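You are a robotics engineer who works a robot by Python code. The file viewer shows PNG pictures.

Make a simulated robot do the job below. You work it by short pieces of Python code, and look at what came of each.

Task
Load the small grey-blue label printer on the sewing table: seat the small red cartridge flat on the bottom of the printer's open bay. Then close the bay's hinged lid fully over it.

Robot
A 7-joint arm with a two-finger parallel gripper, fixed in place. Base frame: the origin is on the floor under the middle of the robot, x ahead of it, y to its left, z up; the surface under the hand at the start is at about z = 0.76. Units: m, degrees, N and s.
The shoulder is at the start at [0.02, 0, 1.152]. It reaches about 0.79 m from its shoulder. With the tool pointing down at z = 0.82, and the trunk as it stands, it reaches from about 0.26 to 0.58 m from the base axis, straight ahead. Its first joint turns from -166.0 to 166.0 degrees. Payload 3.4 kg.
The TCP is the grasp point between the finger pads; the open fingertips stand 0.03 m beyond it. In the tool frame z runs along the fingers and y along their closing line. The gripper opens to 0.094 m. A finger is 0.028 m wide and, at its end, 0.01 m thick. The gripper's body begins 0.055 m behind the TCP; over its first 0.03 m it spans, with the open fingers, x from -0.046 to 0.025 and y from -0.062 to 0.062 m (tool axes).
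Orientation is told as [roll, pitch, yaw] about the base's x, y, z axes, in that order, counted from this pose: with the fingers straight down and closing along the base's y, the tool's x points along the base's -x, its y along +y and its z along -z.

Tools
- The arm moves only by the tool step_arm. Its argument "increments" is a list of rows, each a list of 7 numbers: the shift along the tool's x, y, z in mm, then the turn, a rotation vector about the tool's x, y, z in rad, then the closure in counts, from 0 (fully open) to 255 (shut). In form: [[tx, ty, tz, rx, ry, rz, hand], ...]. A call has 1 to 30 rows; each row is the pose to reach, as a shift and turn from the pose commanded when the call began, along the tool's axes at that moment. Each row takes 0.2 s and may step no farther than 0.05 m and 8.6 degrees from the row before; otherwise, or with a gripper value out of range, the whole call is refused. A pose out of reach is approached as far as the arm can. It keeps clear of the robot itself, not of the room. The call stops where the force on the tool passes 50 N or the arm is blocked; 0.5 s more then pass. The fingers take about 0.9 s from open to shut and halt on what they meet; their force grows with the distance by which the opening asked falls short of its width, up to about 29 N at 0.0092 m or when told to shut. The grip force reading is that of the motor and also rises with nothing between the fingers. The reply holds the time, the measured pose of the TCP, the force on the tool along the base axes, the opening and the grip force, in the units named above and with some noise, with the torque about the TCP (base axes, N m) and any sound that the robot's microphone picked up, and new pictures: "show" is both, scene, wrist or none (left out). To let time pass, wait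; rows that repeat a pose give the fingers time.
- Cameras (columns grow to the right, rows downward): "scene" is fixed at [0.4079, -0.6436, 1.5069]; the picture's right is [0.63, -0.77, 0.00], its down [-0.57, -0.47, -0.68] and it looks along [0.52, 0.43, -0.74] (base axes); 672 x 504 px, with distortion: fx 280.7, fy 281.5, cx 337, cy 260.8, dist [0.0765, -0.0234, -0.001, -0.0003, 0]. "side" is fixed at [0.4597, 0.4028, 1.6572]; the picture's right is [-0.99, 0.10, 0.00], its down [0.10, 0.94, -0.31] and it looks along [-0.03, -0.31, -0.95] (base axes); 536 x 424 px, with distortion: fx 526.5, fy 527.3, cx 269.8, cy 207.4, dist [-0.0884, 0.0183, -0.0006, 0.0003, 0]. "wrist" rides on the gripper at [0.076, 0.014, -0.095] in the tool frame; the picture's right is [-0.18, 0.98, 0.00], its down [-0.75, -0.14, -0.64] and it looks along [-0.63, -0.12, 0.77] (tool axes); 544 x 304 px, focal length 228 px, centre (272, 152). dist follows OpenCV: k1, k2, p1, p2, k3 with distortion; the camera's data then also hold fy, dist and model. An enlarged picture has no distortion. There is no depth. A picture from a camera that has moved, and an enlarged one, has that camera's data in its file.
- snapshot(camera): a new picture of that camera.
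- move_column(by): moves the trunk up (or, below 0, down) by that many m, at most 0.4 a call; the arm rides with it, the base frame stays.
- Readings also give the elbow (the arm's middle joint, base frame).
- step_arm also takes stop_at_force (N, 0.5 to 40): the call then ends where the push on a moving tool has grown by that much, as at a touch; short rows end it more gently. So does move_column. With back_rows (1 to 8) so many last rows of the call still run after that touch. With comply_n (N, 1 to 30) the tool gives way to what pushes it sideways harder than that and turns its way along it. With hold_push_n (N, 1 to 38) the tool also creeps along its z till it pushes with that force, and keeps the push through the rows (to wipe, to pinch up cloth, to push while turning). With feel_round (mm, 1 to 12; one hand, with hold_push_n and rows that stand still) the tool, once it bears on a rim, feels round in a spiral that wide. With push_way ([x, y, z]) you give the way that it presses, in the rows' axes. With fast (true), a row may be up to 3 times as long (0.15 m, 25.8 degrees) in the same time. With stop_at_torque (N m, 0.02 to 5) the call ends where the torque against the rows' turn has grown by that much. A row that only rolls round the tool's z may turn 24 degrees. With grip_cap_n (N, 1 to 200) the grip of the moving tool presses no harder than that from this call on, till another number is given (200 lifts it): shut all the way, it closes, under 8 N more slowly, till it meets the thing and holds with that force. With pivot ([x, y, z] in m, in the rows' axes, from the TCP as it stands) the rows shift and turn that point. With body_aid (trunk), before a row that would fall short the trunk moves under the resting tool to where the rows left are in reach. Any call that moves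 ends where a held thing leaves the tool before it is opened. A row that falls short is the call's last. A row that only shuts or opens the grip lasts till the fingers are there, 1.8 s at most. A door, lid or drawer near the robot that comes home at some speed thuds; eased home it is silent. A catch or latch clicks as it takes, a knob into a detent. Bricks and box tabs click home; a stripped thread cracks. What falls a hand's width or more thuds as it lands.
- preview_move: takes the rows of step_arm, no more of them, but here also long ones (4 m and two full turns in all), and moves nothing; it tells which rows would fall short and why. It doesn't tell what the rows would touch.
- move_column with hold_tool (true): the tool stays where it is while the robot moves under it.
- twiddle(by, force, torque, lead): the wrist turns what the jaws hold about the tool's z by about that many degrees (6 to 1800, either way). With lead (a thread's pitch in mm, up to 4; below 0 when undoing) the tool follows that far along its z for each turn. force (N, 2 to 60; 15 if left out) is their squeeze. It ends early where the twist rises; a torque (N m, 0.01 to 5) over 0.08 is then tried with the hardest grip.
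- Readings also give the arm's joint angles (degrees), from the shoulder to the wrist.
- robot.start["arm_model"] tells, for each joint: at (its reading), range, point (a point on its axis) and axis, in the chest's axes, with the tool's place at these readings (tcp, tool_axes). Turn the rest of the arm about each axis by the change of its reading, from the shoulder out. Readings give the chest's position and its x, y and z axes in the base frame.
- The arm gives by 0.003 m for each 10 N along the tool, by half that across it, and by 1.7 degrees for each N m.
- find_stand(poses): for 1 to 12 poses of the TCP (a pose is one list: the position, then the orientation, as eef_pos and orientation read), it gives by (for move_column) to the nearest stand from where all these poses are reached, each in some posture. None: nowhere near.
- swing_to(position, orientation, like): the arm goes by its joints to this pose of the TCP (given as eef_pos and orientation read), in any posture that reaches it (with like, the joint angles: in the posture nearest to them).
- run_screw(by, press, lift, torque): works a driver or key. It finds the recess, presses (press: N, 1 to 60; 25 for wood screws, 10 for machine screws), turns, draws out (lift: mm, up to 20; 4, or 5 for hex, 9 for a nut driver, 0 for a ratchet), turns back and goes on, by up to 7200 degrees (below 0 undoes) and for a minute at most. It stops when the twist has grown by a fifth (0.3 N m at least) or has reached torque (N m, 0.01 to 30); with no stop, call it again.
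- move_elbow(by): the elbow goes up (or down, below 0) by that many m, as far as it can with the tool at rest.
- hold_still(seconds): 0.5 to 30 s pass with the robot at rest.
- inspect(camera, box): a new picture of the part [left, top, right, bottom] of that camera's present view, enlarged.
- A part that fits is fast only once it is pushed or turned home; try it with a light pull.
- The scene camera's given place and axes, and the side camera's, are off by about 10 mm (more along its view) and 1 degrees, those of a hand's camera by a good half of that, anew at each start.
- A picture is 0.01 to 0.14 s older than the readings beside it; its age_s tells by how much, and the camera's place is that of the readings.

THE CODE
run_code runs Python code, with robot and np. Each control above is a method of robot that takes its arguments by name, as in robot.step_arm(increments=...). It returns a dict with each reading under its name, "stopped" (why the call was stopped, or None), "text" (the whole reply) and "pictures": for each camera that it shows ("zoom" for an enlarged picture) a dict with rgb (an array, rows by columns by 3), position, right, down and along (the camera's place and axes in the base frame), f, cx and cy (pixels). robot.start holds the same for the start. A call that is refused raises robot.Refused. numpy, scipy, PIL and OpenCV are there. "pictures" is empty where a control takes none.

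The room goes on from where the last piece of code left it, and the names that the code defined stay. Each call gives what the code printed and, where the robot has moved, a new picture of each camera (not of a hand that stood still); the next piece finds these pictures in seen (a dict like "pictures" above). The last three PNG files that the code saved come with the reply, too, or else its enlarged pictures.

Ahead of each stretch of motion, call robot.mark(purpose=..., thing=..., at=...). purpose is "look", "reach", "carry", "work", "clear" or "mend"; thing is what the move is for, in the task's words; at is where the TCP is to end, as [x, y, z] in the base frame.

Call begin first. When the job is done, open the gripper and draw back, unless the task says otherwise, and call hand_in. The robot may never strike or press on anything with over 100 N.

Request:
begin()

```text
The code runs in /workdir/runs/start0.
t: 0.0
eef_pos: [0.3965, -0.0994, 1.0537]
orientation: [0.0, 0.1, -0.1]
wrist_force: [-0.3, 0.2, -0.4]
moment: [-0.01, -0.01, -0.02]
grip_width: 0.0938
grasp_force: 0.0
joint angles: [15.6, 28.3, 1.2, 107.0, 0.8, 44.6, -15.1]
elbow: [0.198, -0.0488, 1.4214]
trunk travel left (down, up): [-0.271, 0.114]
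chest position: [0.0007, -0.0005, 1.1502]
chest axes: [[1.0, 0.0, -0.0014], [0.0, 1.0, -0.0004], [0.0014, 0.0004, 1.0]]
at 0 s; pictures: scene, wrist, side
```

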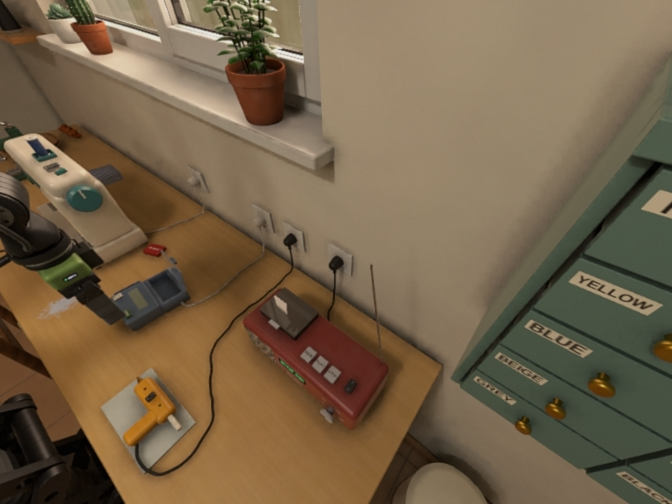

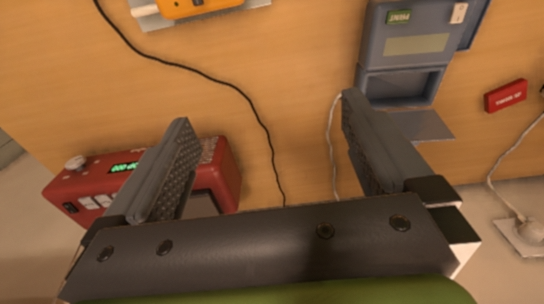

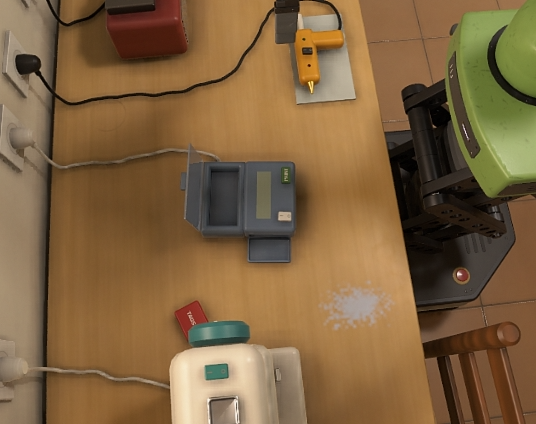

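```python
from PIL import Image
import json
print(robot.start.keys())
for k,v in robot.start['pictures'].items():
    print(k,{a:b for a,b in v.items() if a!='rgb'})
print(robot.start['arm_model'])
def sv(p,name):
    Image.fromarray(p['rgb']).save(name)
z1=robot.inspect(camera='side',box=[170,130,310,270])['pictures']['zoom']; sv(z1,'a.png')
z2=robot.inspect(camera='scene',box=[100,230,212,342])['pictures']['zoom']; sv(z2,'b.png')
z3=robot.inspect(camera='wrist',box=[340,0,544,160])['pictures']['zoom']; sv(z3,'c.png')
for z in (z1,z2,z3): print({a:b for a,b in z.items() if a!='rgb'},z['rgb'].shape)
```

```text
dict_keys(['stopped', 'text', 't', 'eef_pos', 'orientation', 'wrist_force', 'moment', 'grip_width', 'grasp_force', 'joint angles', 'elbow', 'trunk travel left (down, up)', 'chest position', 'chest axes', 'pictures', 'arm_model'])
scene {'position': array([ 0.4079, -0.6436,  1.5069]), 'right': array([ 0.6326, -0.7745,  0.    ]), 'down': array([-0.571 , -0.4664, -0.6756]), 'along': array([ 0.5233,  0.4274, -0.7373]), 'f': 280.7, 'cx': 337.0, 'cy': 260.8, 'fy': 281.5, 'dist': array([ 0.0765, -0.0234, -0.001 , -0.0003,  0.    ]), 'model': 'radial', 'age_s': 0.04}
wrist {'position': array([ 0.3196, -0.0851,  1.1486]), 'right': array([ 1.844e-01,  9.828e-01, -8.000e-04]), 'down': array([ 0.7539, -0.1409,  0.6416]), 'along': array([ 0.6305, -0.119 , -0.767 ]), 'f': 228.0, 'cx': 272.0, 'cy': 152.0, 'age_s': 0.031}
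side {'position': array([0.4597, 0.4028, 1.6572]), 'right': array([-0.9945,  0.1043,  0.    ]), 'down': array([ 0.099 ,  0.9442, -0.3142]), 'along': array([-0.0328, -0.3125, -0.9494]), 'f': 526.5, 'cx': 269.8, 'cy': 207.4, 'fy': 527.3, 'dist': array([-0.0884,  0.0183, -0.0006,  0.0003,  0.    ]), 'model': 'radial', 'age_s': 0.076}
{'at': [15.61, 28.3, 1.18, 107.03, 0.77, 44.64, -15.11], 'range': [[-164.0, 164.0], [-84.0, 118.0], [-147.0, 147.0], [2.0, 147.0], [-84.0, 84.0], [-115.0, 115.0], [-172.0, 172.0]], 'point': [[0.0186, -0.0004, -0.1535], [0.0184, -0.0004, 0.0008], [0.0623, -0.0128, 0.0859], [0.1944, -0.0491, 0.2681], [0.3446, -0.0869, 0.1608], [0.3934, -0.1001, 0.1098], [0.3935, -0.1, 0.0398]], 'axis': [[0.0014, 0.0004, -1.0], [0.269, 0.9631, 0.0008], [0.4554, -0.1279, 0.8811], [0.2515, 0.9678, 0.0105], [-0.6855, 0.1858, -0.7039], [0.2606, 0.9654, 0.001], [0.0019, 0.0005, -1.0]], 'slides': [False, False, False, False, False, False, False], 'tcp': [0.3938, -0.1, -0.0952], 'tool_axes': [[-1.0, -0.0001, -0.0019], [-0.0001, 1.0, 0.0005], [0.0019, 0.0005, -1.0]]}
{'position': array([0.4597, 0.4028, 1.6572]), 'right': array([-0.9945,  0.1043,  0.    ]), 'down': array([ 0.099 ,  0.9442, -0.3142]), 'along': array([-0.0328, -0.3125, -0.9494]), 'f': 1578.5, 'cx': 357.9, 'cy': 232.8, 'age_s': 0.076} (421, 536, 3)
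{'position': array([ 0.4079, -0.6436,  1.5069]), 'right': array([ 0.6326, -0.7745,  0.    ]), 'down': array([-0.571 , -0.4664, -0.6756]), 'along': array([ 0.5233,  0.4274, -0.7373]), 'f': 1292.6, 'cx': 1142.4, 'cy': 139.1, 'age_s': 0.04} (506, 672, 3)
{'position': array([ 0.3196, -0.0851,  1.1486]), 'right': array([ 1.844e-01,  9.828e-01, -8.000e-04]), 'down': array([ 0.7539, -0.1409,  0.6416]), 'along': array([ 0.6305, -0.119 , -0.767 ]), 'f': 433.3, 'cx': 27.2, 'cy': 288.8, 'age_s': 0.031} (304, 544, 3)
at 0 s; pictures: a.png, b.png, c.png
```

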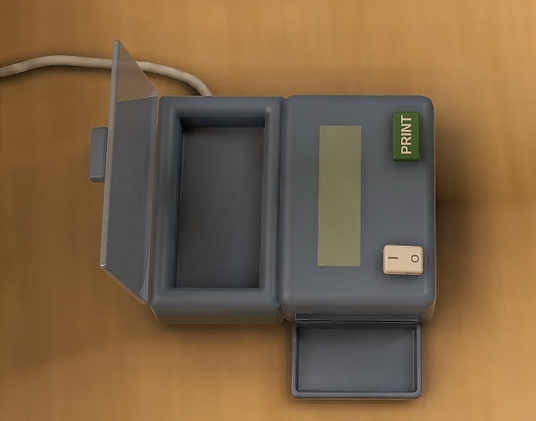

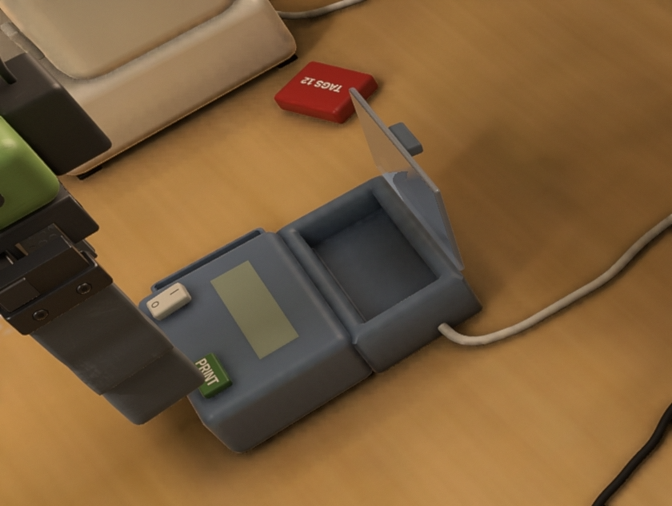

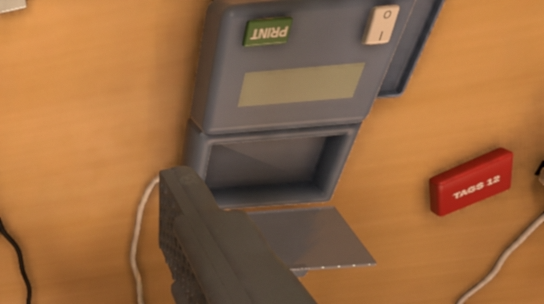

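```python
Z={}
def ins(cam,box,name):
    z=robot.inspect(camera=cam,box=box)['pictures']['zoom']; Z[name]=z
    im=Image.fromarray(z['rgb']); im=im.resize((im.width*2,im.height*2),Image.LANCZOS); im.save(name+'.png'); return z
Z['a']=z1;Z['b']=z2;Z['c']=z3
ins('side',[150,280,239,350],'sc')
ins('scene',[110,210,222,294],'cc')
ins('wrist',[454,65,544,125],'wc')
```

```text
at 0 s; pictures: sc.png, cc.png, wc.png
```

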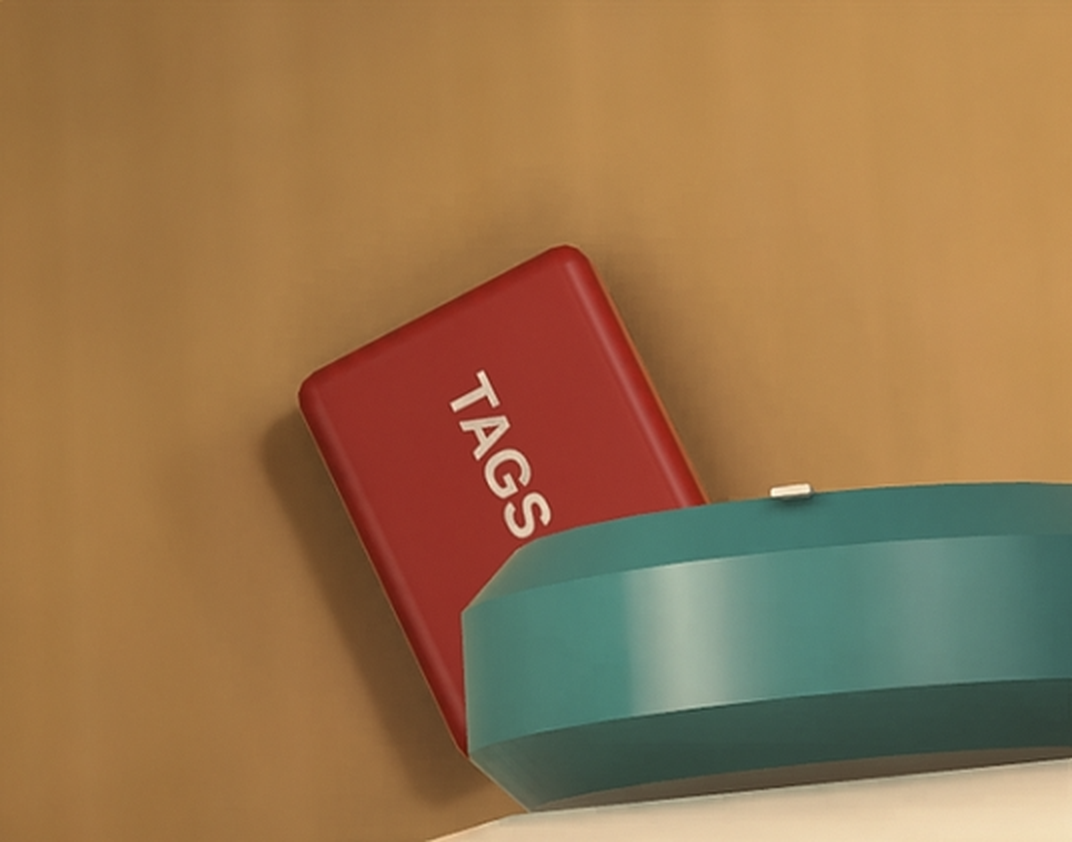

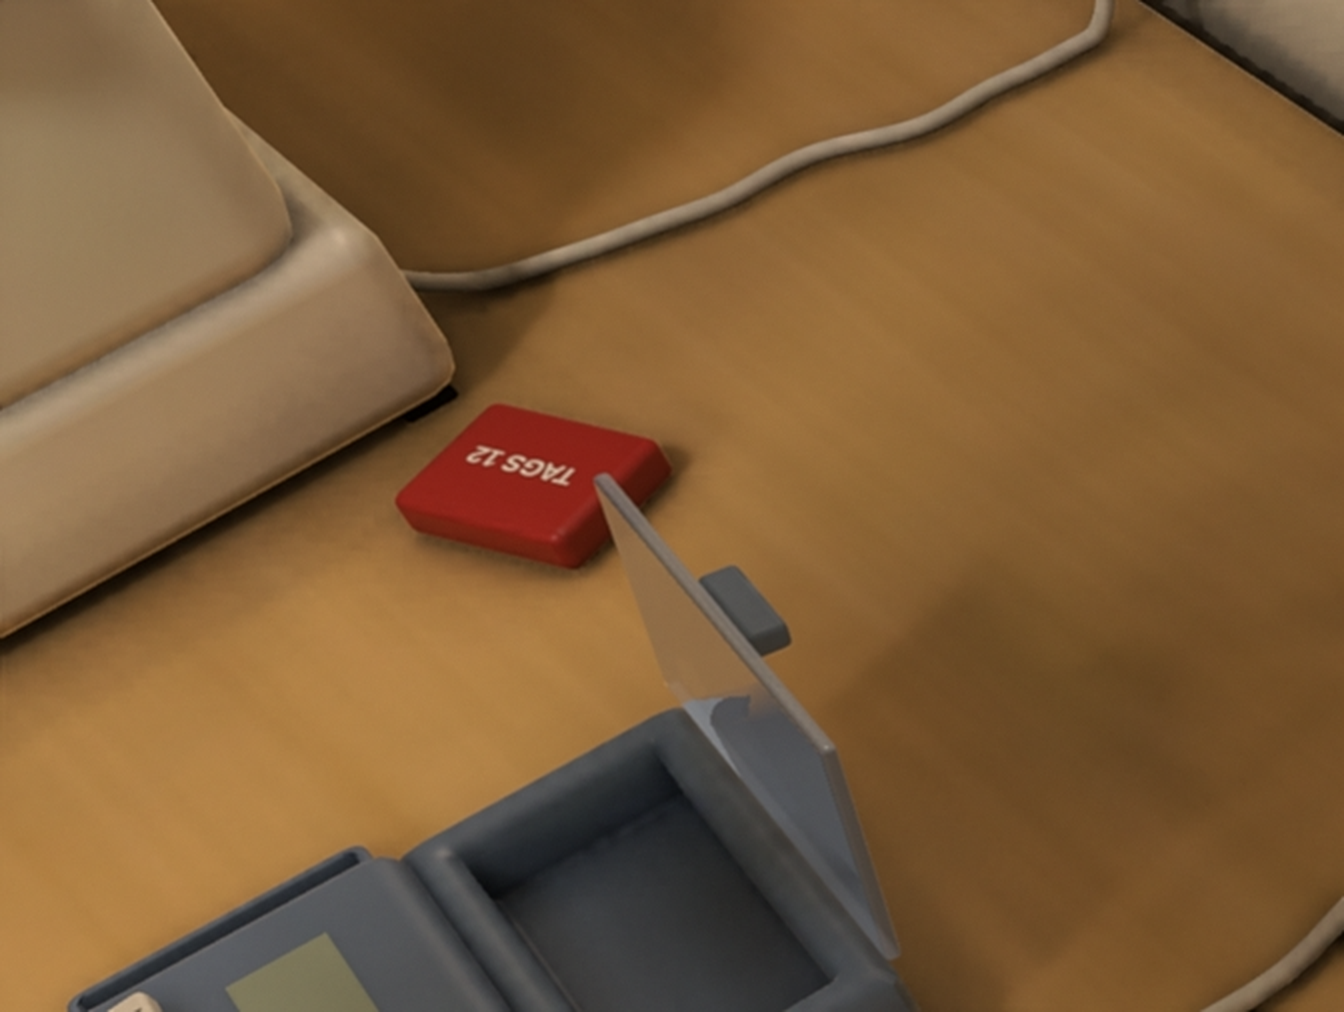

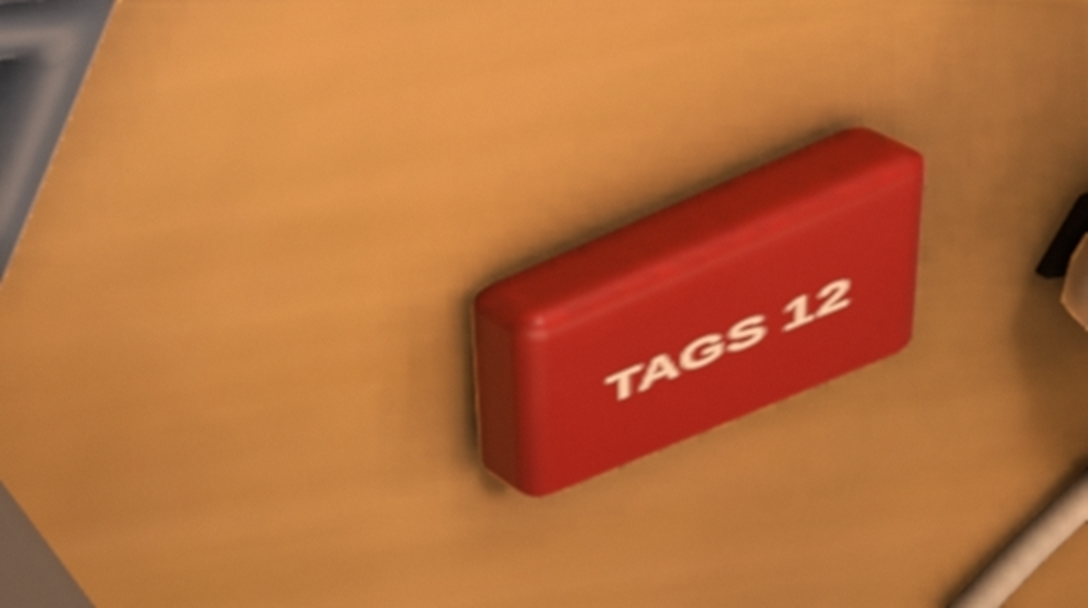

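```python
ins('side',[160,138,300,248],'sp')
ins('scene',[100,250,212,334],'cp')
ins('wrist',[330,0,500,150],'wp')
```

```text
at 0 s; pictures: sp.png, cp.png, wp.png
```

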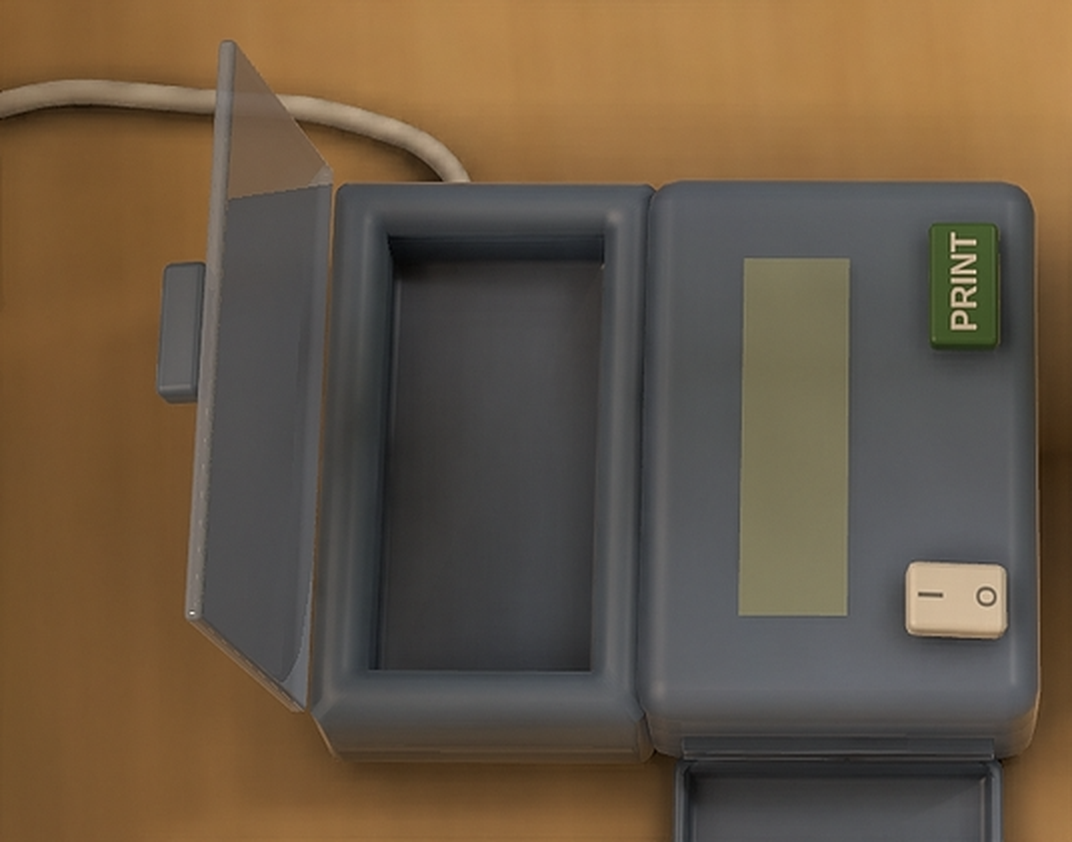

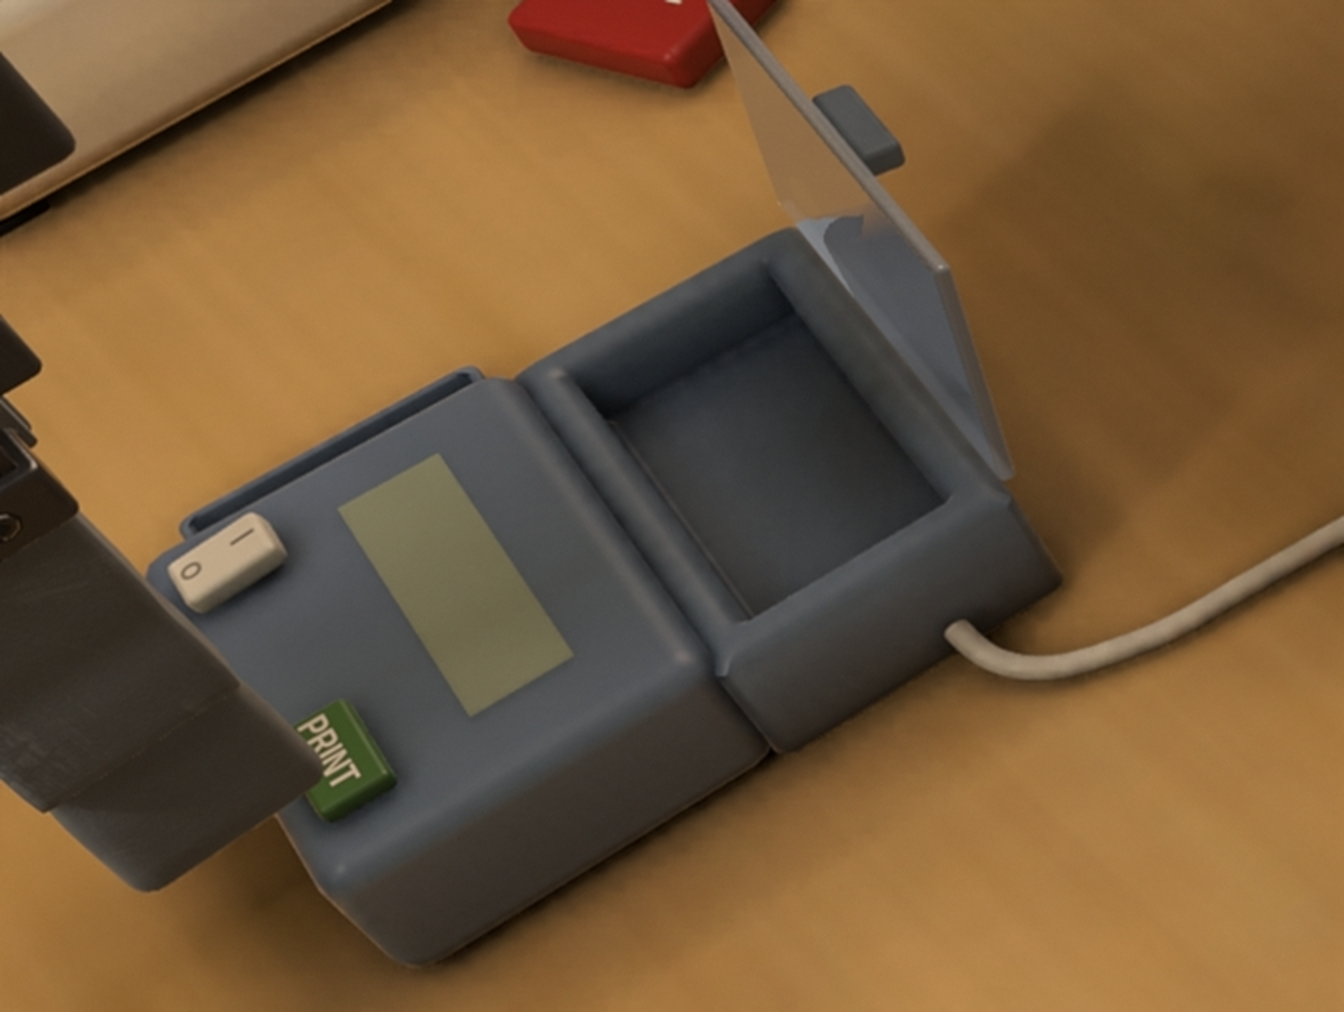

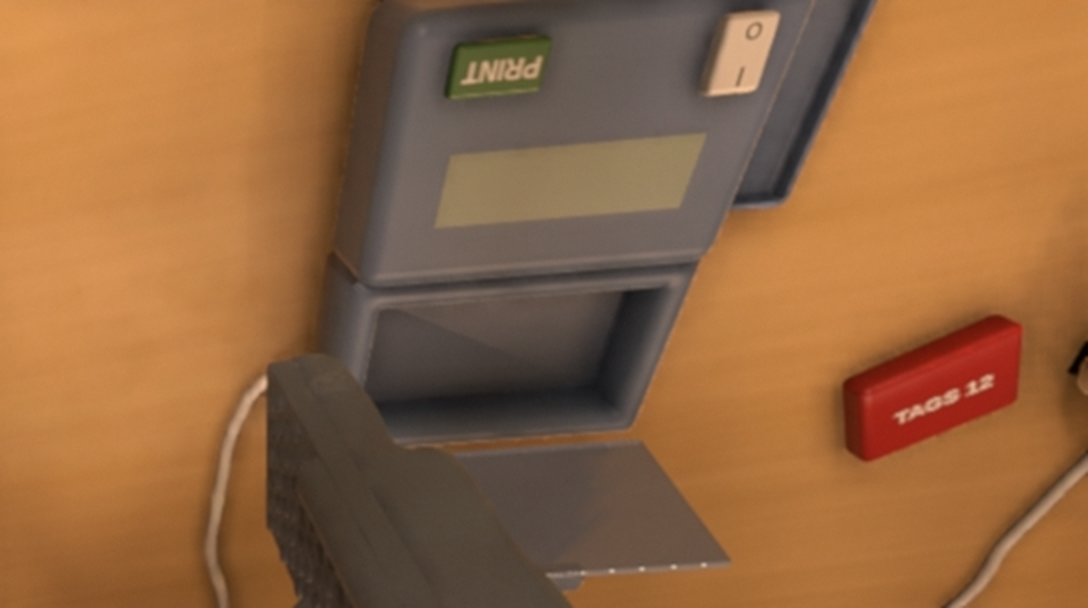

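```python
from scipy.spatial.transform import Rotation as Rot
from scipy.optimize import least_squares
def ray(z,u,v,s=2):
    u=(u+0.5)/s-0.5; v=(v+0.5)/s-0.5
    d=z['along']+z['right']*(u-z['cx'])/z['f']+z['down']*(v-z['cy'])/z['f']
    return z['position'],d/np.linalg.norm(d)
def tri(obs):
    A=np.zeros((3,3));b=np.zeros(3);R=[]
    for n,u,v in obs:
        o,d=ray(Z[n],u,v);M=np.eye(3)-np.outer(d,d);A+=M;b+=M@o;R.append((o,M))
    p=np.linalg.solve(A,b)
    return p,[round(np.linalg.norm(M@(p-o))*1000,1) for o,M in R]
def onz(n,u,v,h):
    o,d=ray(Z[n],u,v);return o+d*(h-o[2])/d[2]
P={'A':[('sp',744,258),('cp',573,655),('wp',435,228)],
'B':[('sp',849,258),('cp',472,716),('wp',451,155)],
'C':[('sp',847,615),('cp',338,509),('wp',707,133)],
'D':[('sp',738,615),('cp',439,454),('wp',681,207)],
'O':[('sp',986,596),('cp',191,571),('wp',754,31)],
'lidT-':[('sp',228,42),('cp',942,266)],
'lidT+':[('sp',191,614),('cc',603,478),('wp',730,565)],
'lidB-':[('sp',330,172),('cp',1008,476)],
'lidB+':[('sp',303,710),('cp',780,205),('wp',641,441)],
'Tfoot':[('sc',453,406),('cc',574,467),('wc',624,398)],
'Tbar':[('sc',489,388),('cc',561,484),('wc',624,373)],
'S':[('sc',527,518),('cc',514,463),('wc',742,335)],
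}
np.set_printoptions(precision=4,suppress=True)
for k,o in P.items(): print(k,*tri(o))
```

```text
A [0.4399 0.0549 0.8209] [np.float64(8.1), np.float64(13.7), np.float64(10.7)]
B [0.4168 0.0573 0.8201] [np.float64(7.7), np.float64(13.8), np.float64(10.8)]
C [0.4257 0.1408 0.8185] [np.float64(7.6), np.float64(15.3), np.float64(12.2)]
D [0.4491 0.1385 0.8189] [np.float64(7.9), np.float64(14.9), np.float64(11.6)]
O [0.3956 0.1418 0.8248] [np.float64(7.4), np.float64(15.9), np.float64(12.5)]
lidT- [0.5419 0.0299 0.8892] [np.float64(8.1), np.float64(8.1)]
lidT+ [0.5577 0.1485 0.8866] [np.float64(8.4), np.float64(13.7), np.float64(10.9)]
lidB- [0.5292 0.0304 0.8193] [np.float64(7.9), np.float64(7.9)]
lidB+ [0.5444 0.1501 0.8189] [np.float64(8.5), np.float64(14.0), np.float64(11.5)]
Tfoot [0.5767 0.2813 0.7904] [np.float64(7.7), np.float64(15.0), np.float64(13.1)]
Tbar [0.5715 0.2793 0.7896] [np.float64(7.9), np.float64(15.3), np.float64(12.9)]
S [0.5674 0.2973 0.7894] [np.float64(7.9), np.float64(15.9), np.float64(13.7)]
at 0 s; pictures: none, as the robot has not moved
```

```python
ins('side',[130,270,325,424],'sm')
ins('scene',[0,120,200,290],'cm')
ins('side',[0,0,536,424],'sall')
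```

```text
at 0 s; pictures: sm.png, cm.png, sall.png
```

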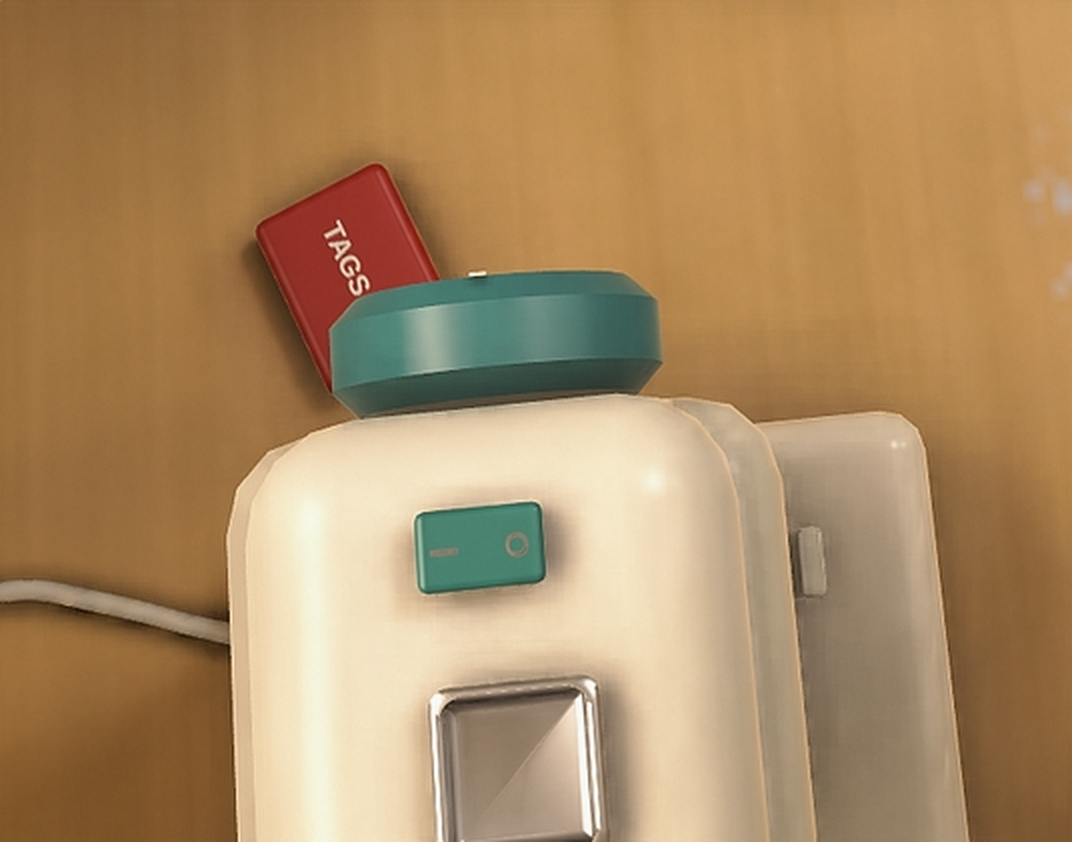

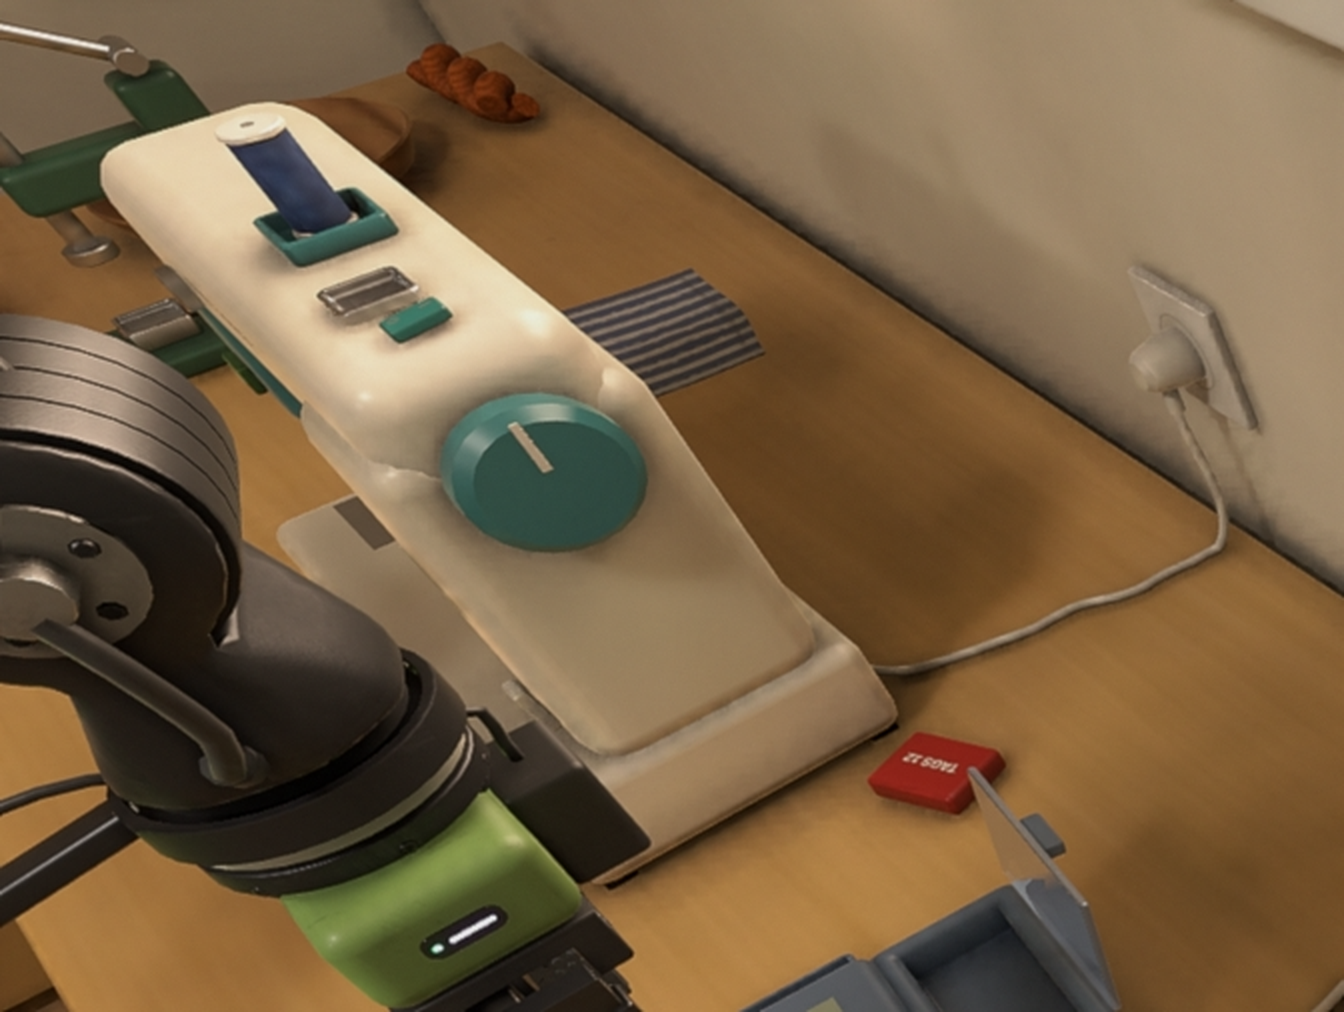

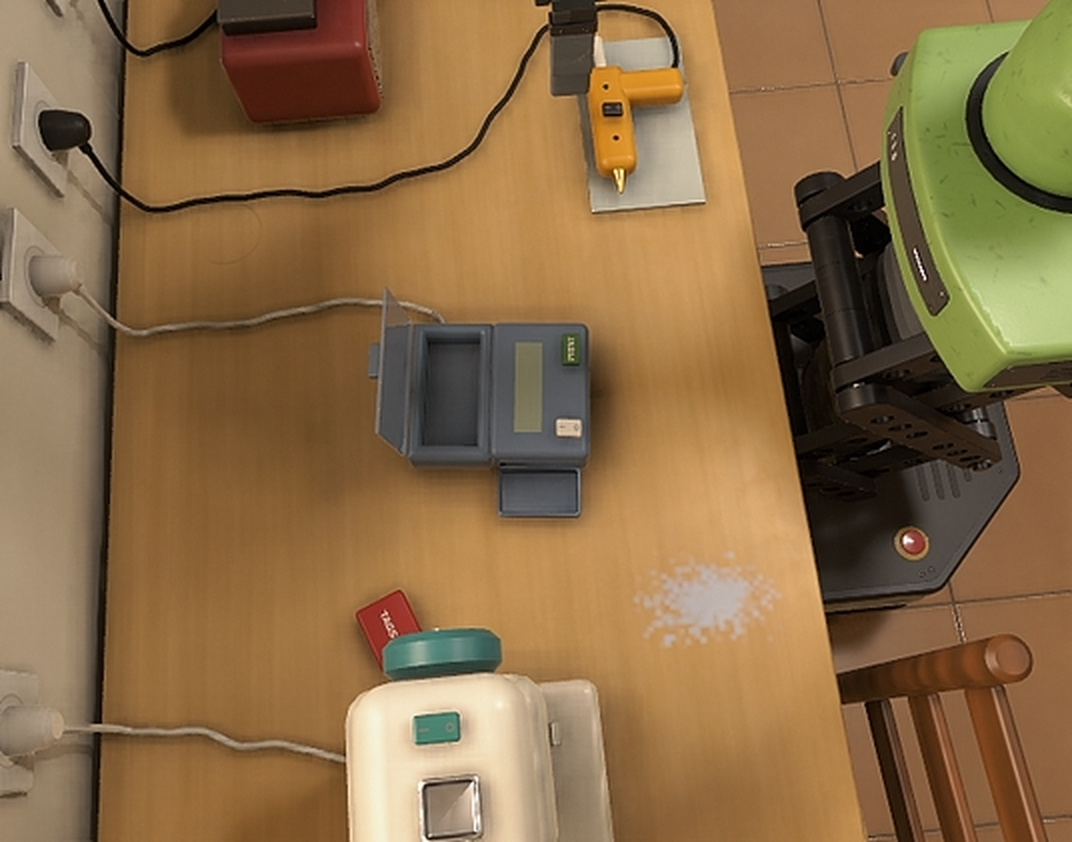

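```python
ins('side',[240,0,380,110],'sg')
ins('scene',[30,240,160,338],'cg')
ins('wrist',[0,0,544,304],'wall')
```

```text
at 0 s; pictures: sg.png, cg.png, wall.png
```

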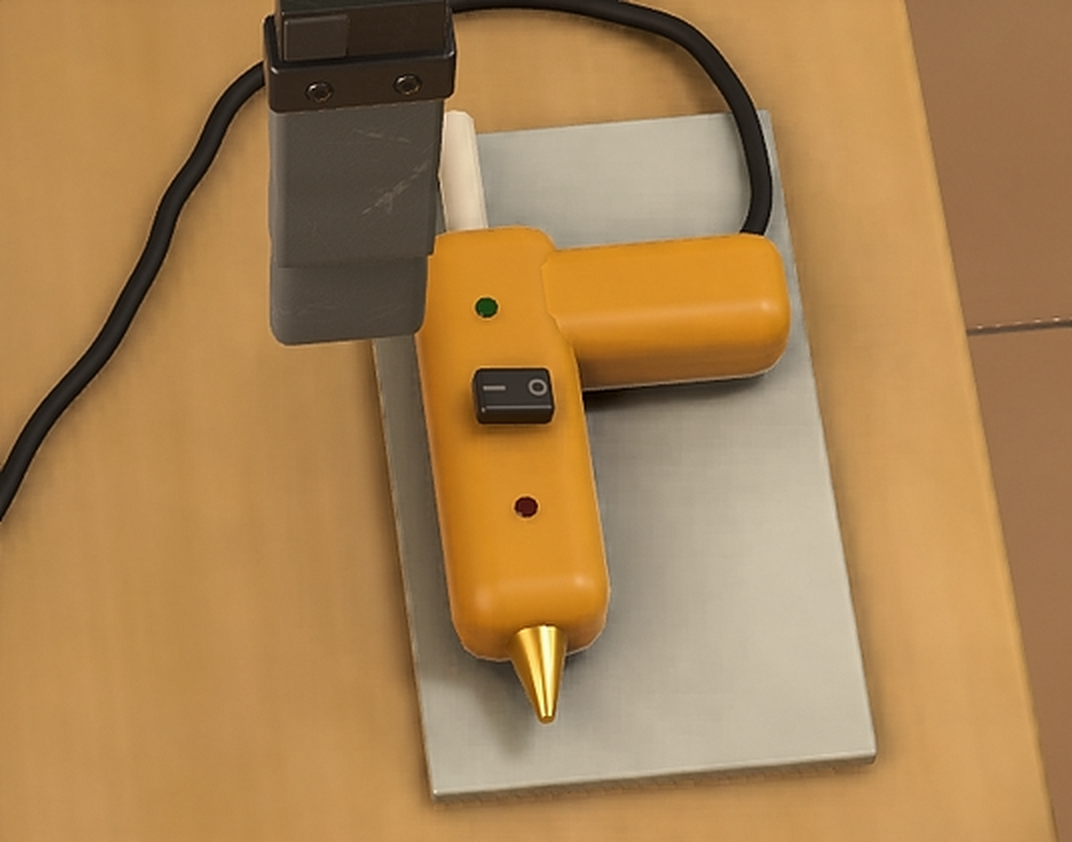

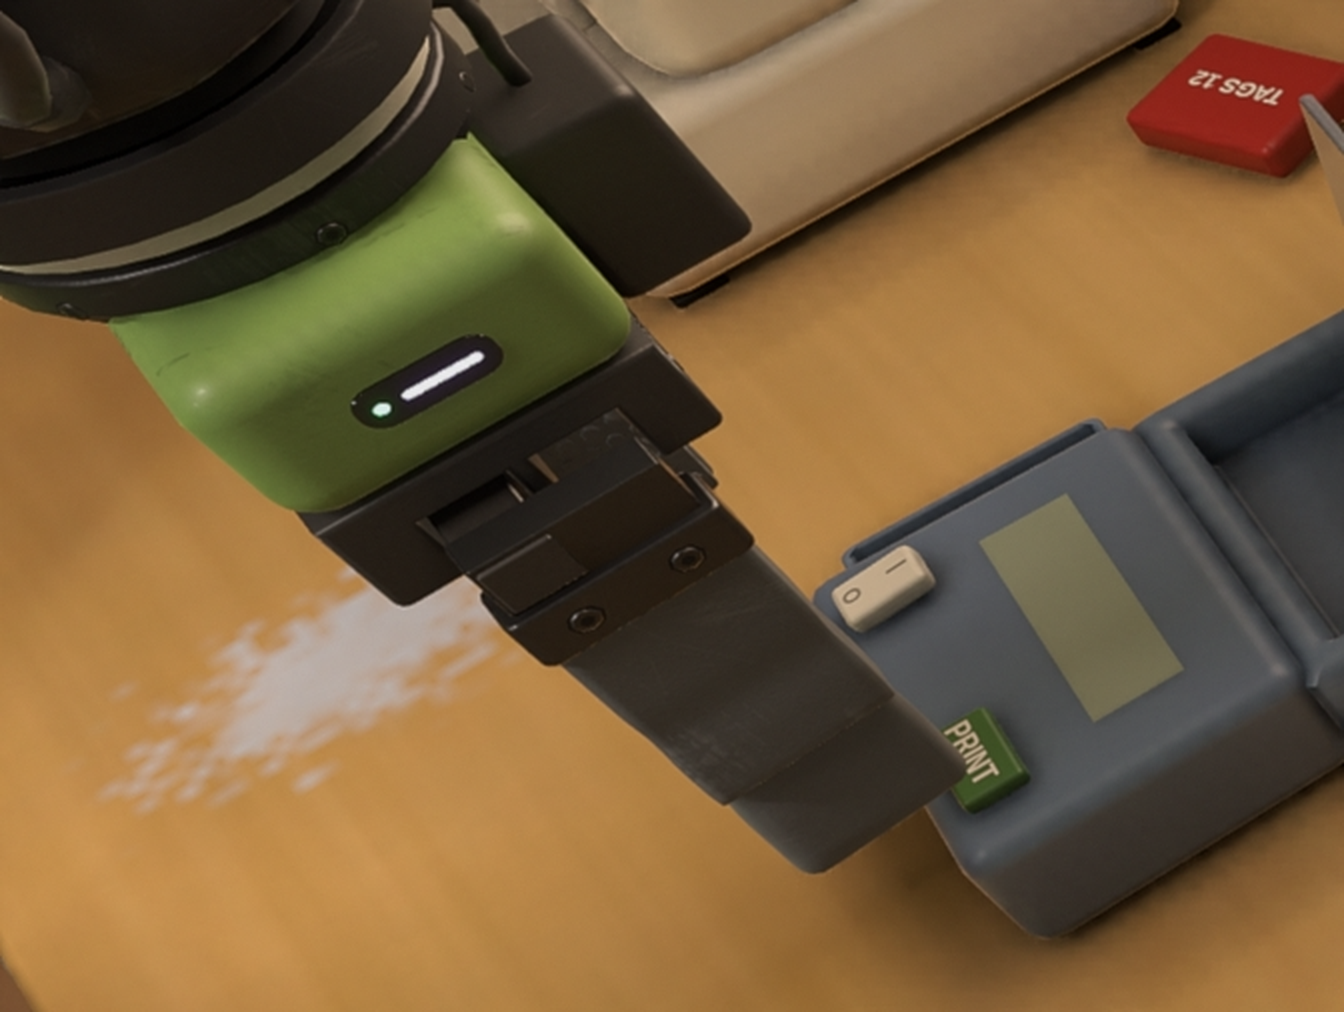

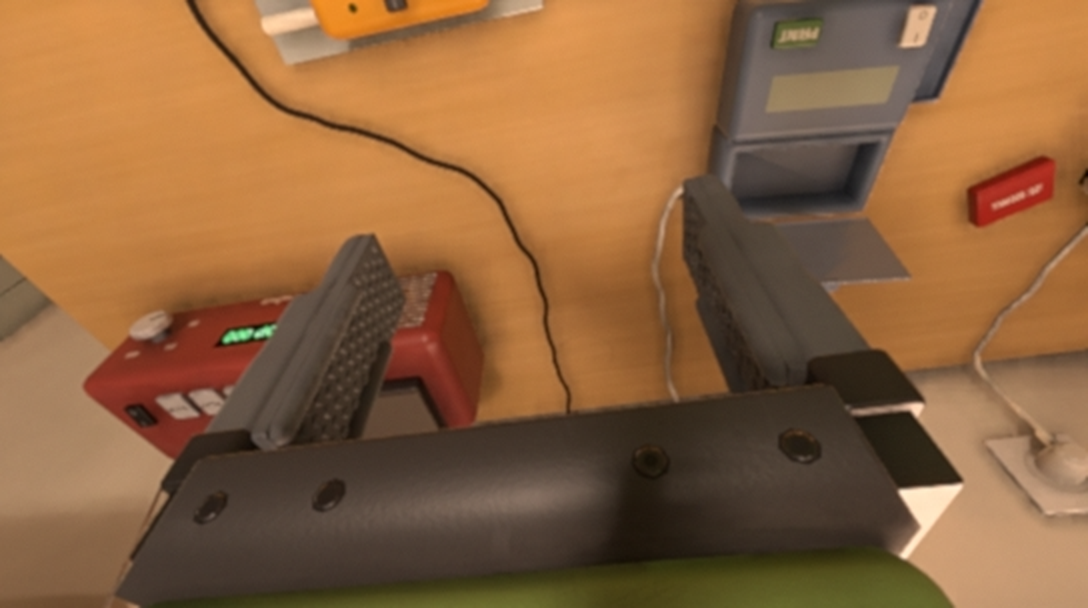

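```python
ins('scene',[85,360,235,480],'cgl')
ins('wrist',[120,0,290,95],'wgl')
ins('wrist',[400,140,544,270],'wpl')
```

```text
at 0 s; pictures: cgl.png, wgl.png, wpl.png
```

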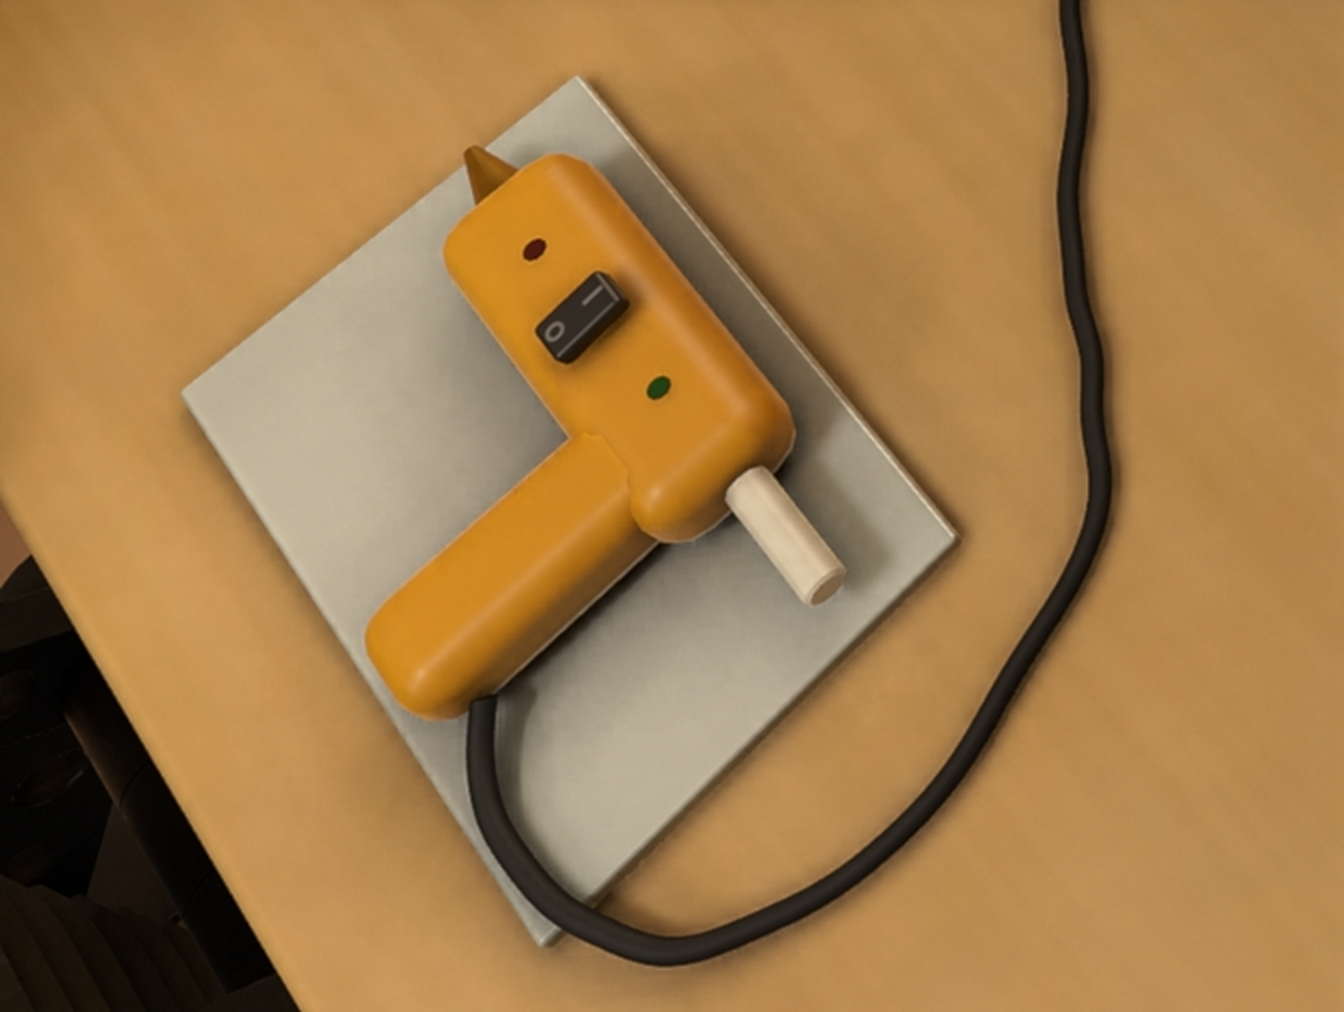

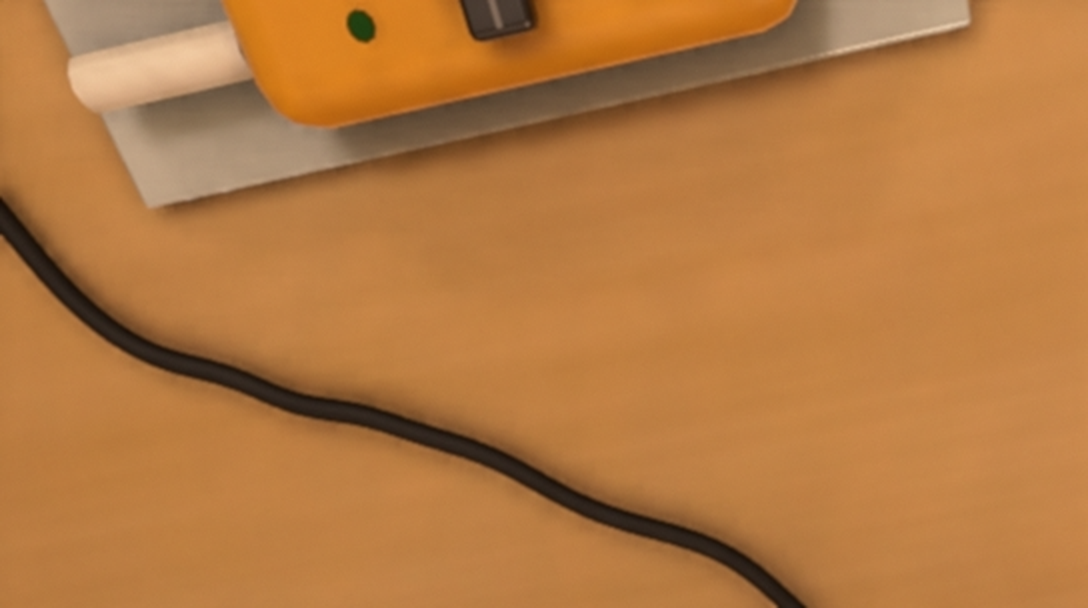

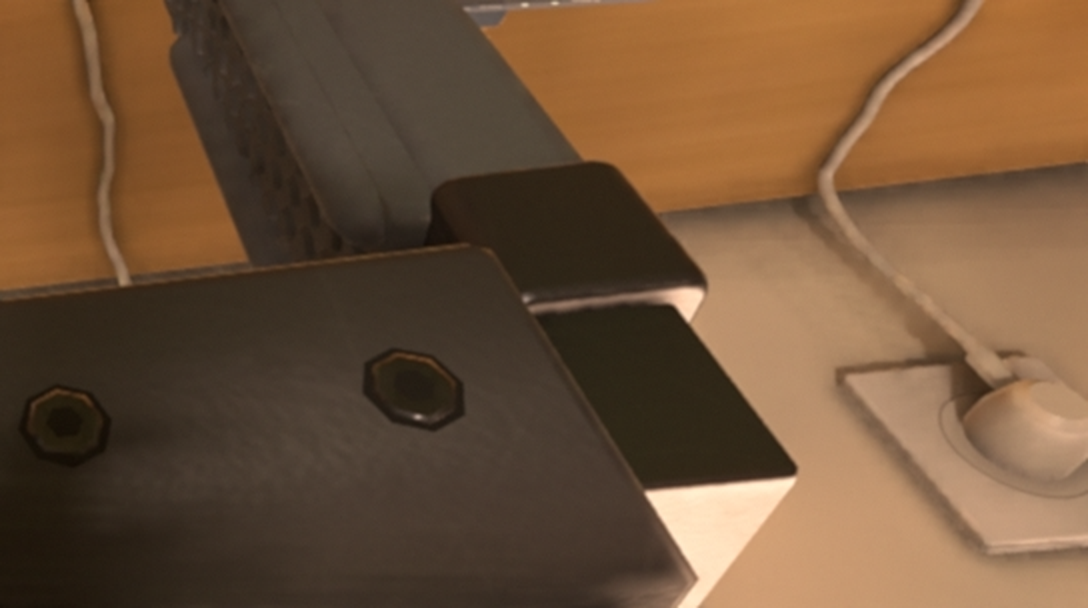

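```python
ins('wrist',[135,105,235,161],'wfl')
ins('wrist',[300,80,400,136],'wfr')
ins('scene',[160,160,360,320],'cpl')
```

```text
at 0 s; pictures: wfl.png, wfr.png, cpl.png
```

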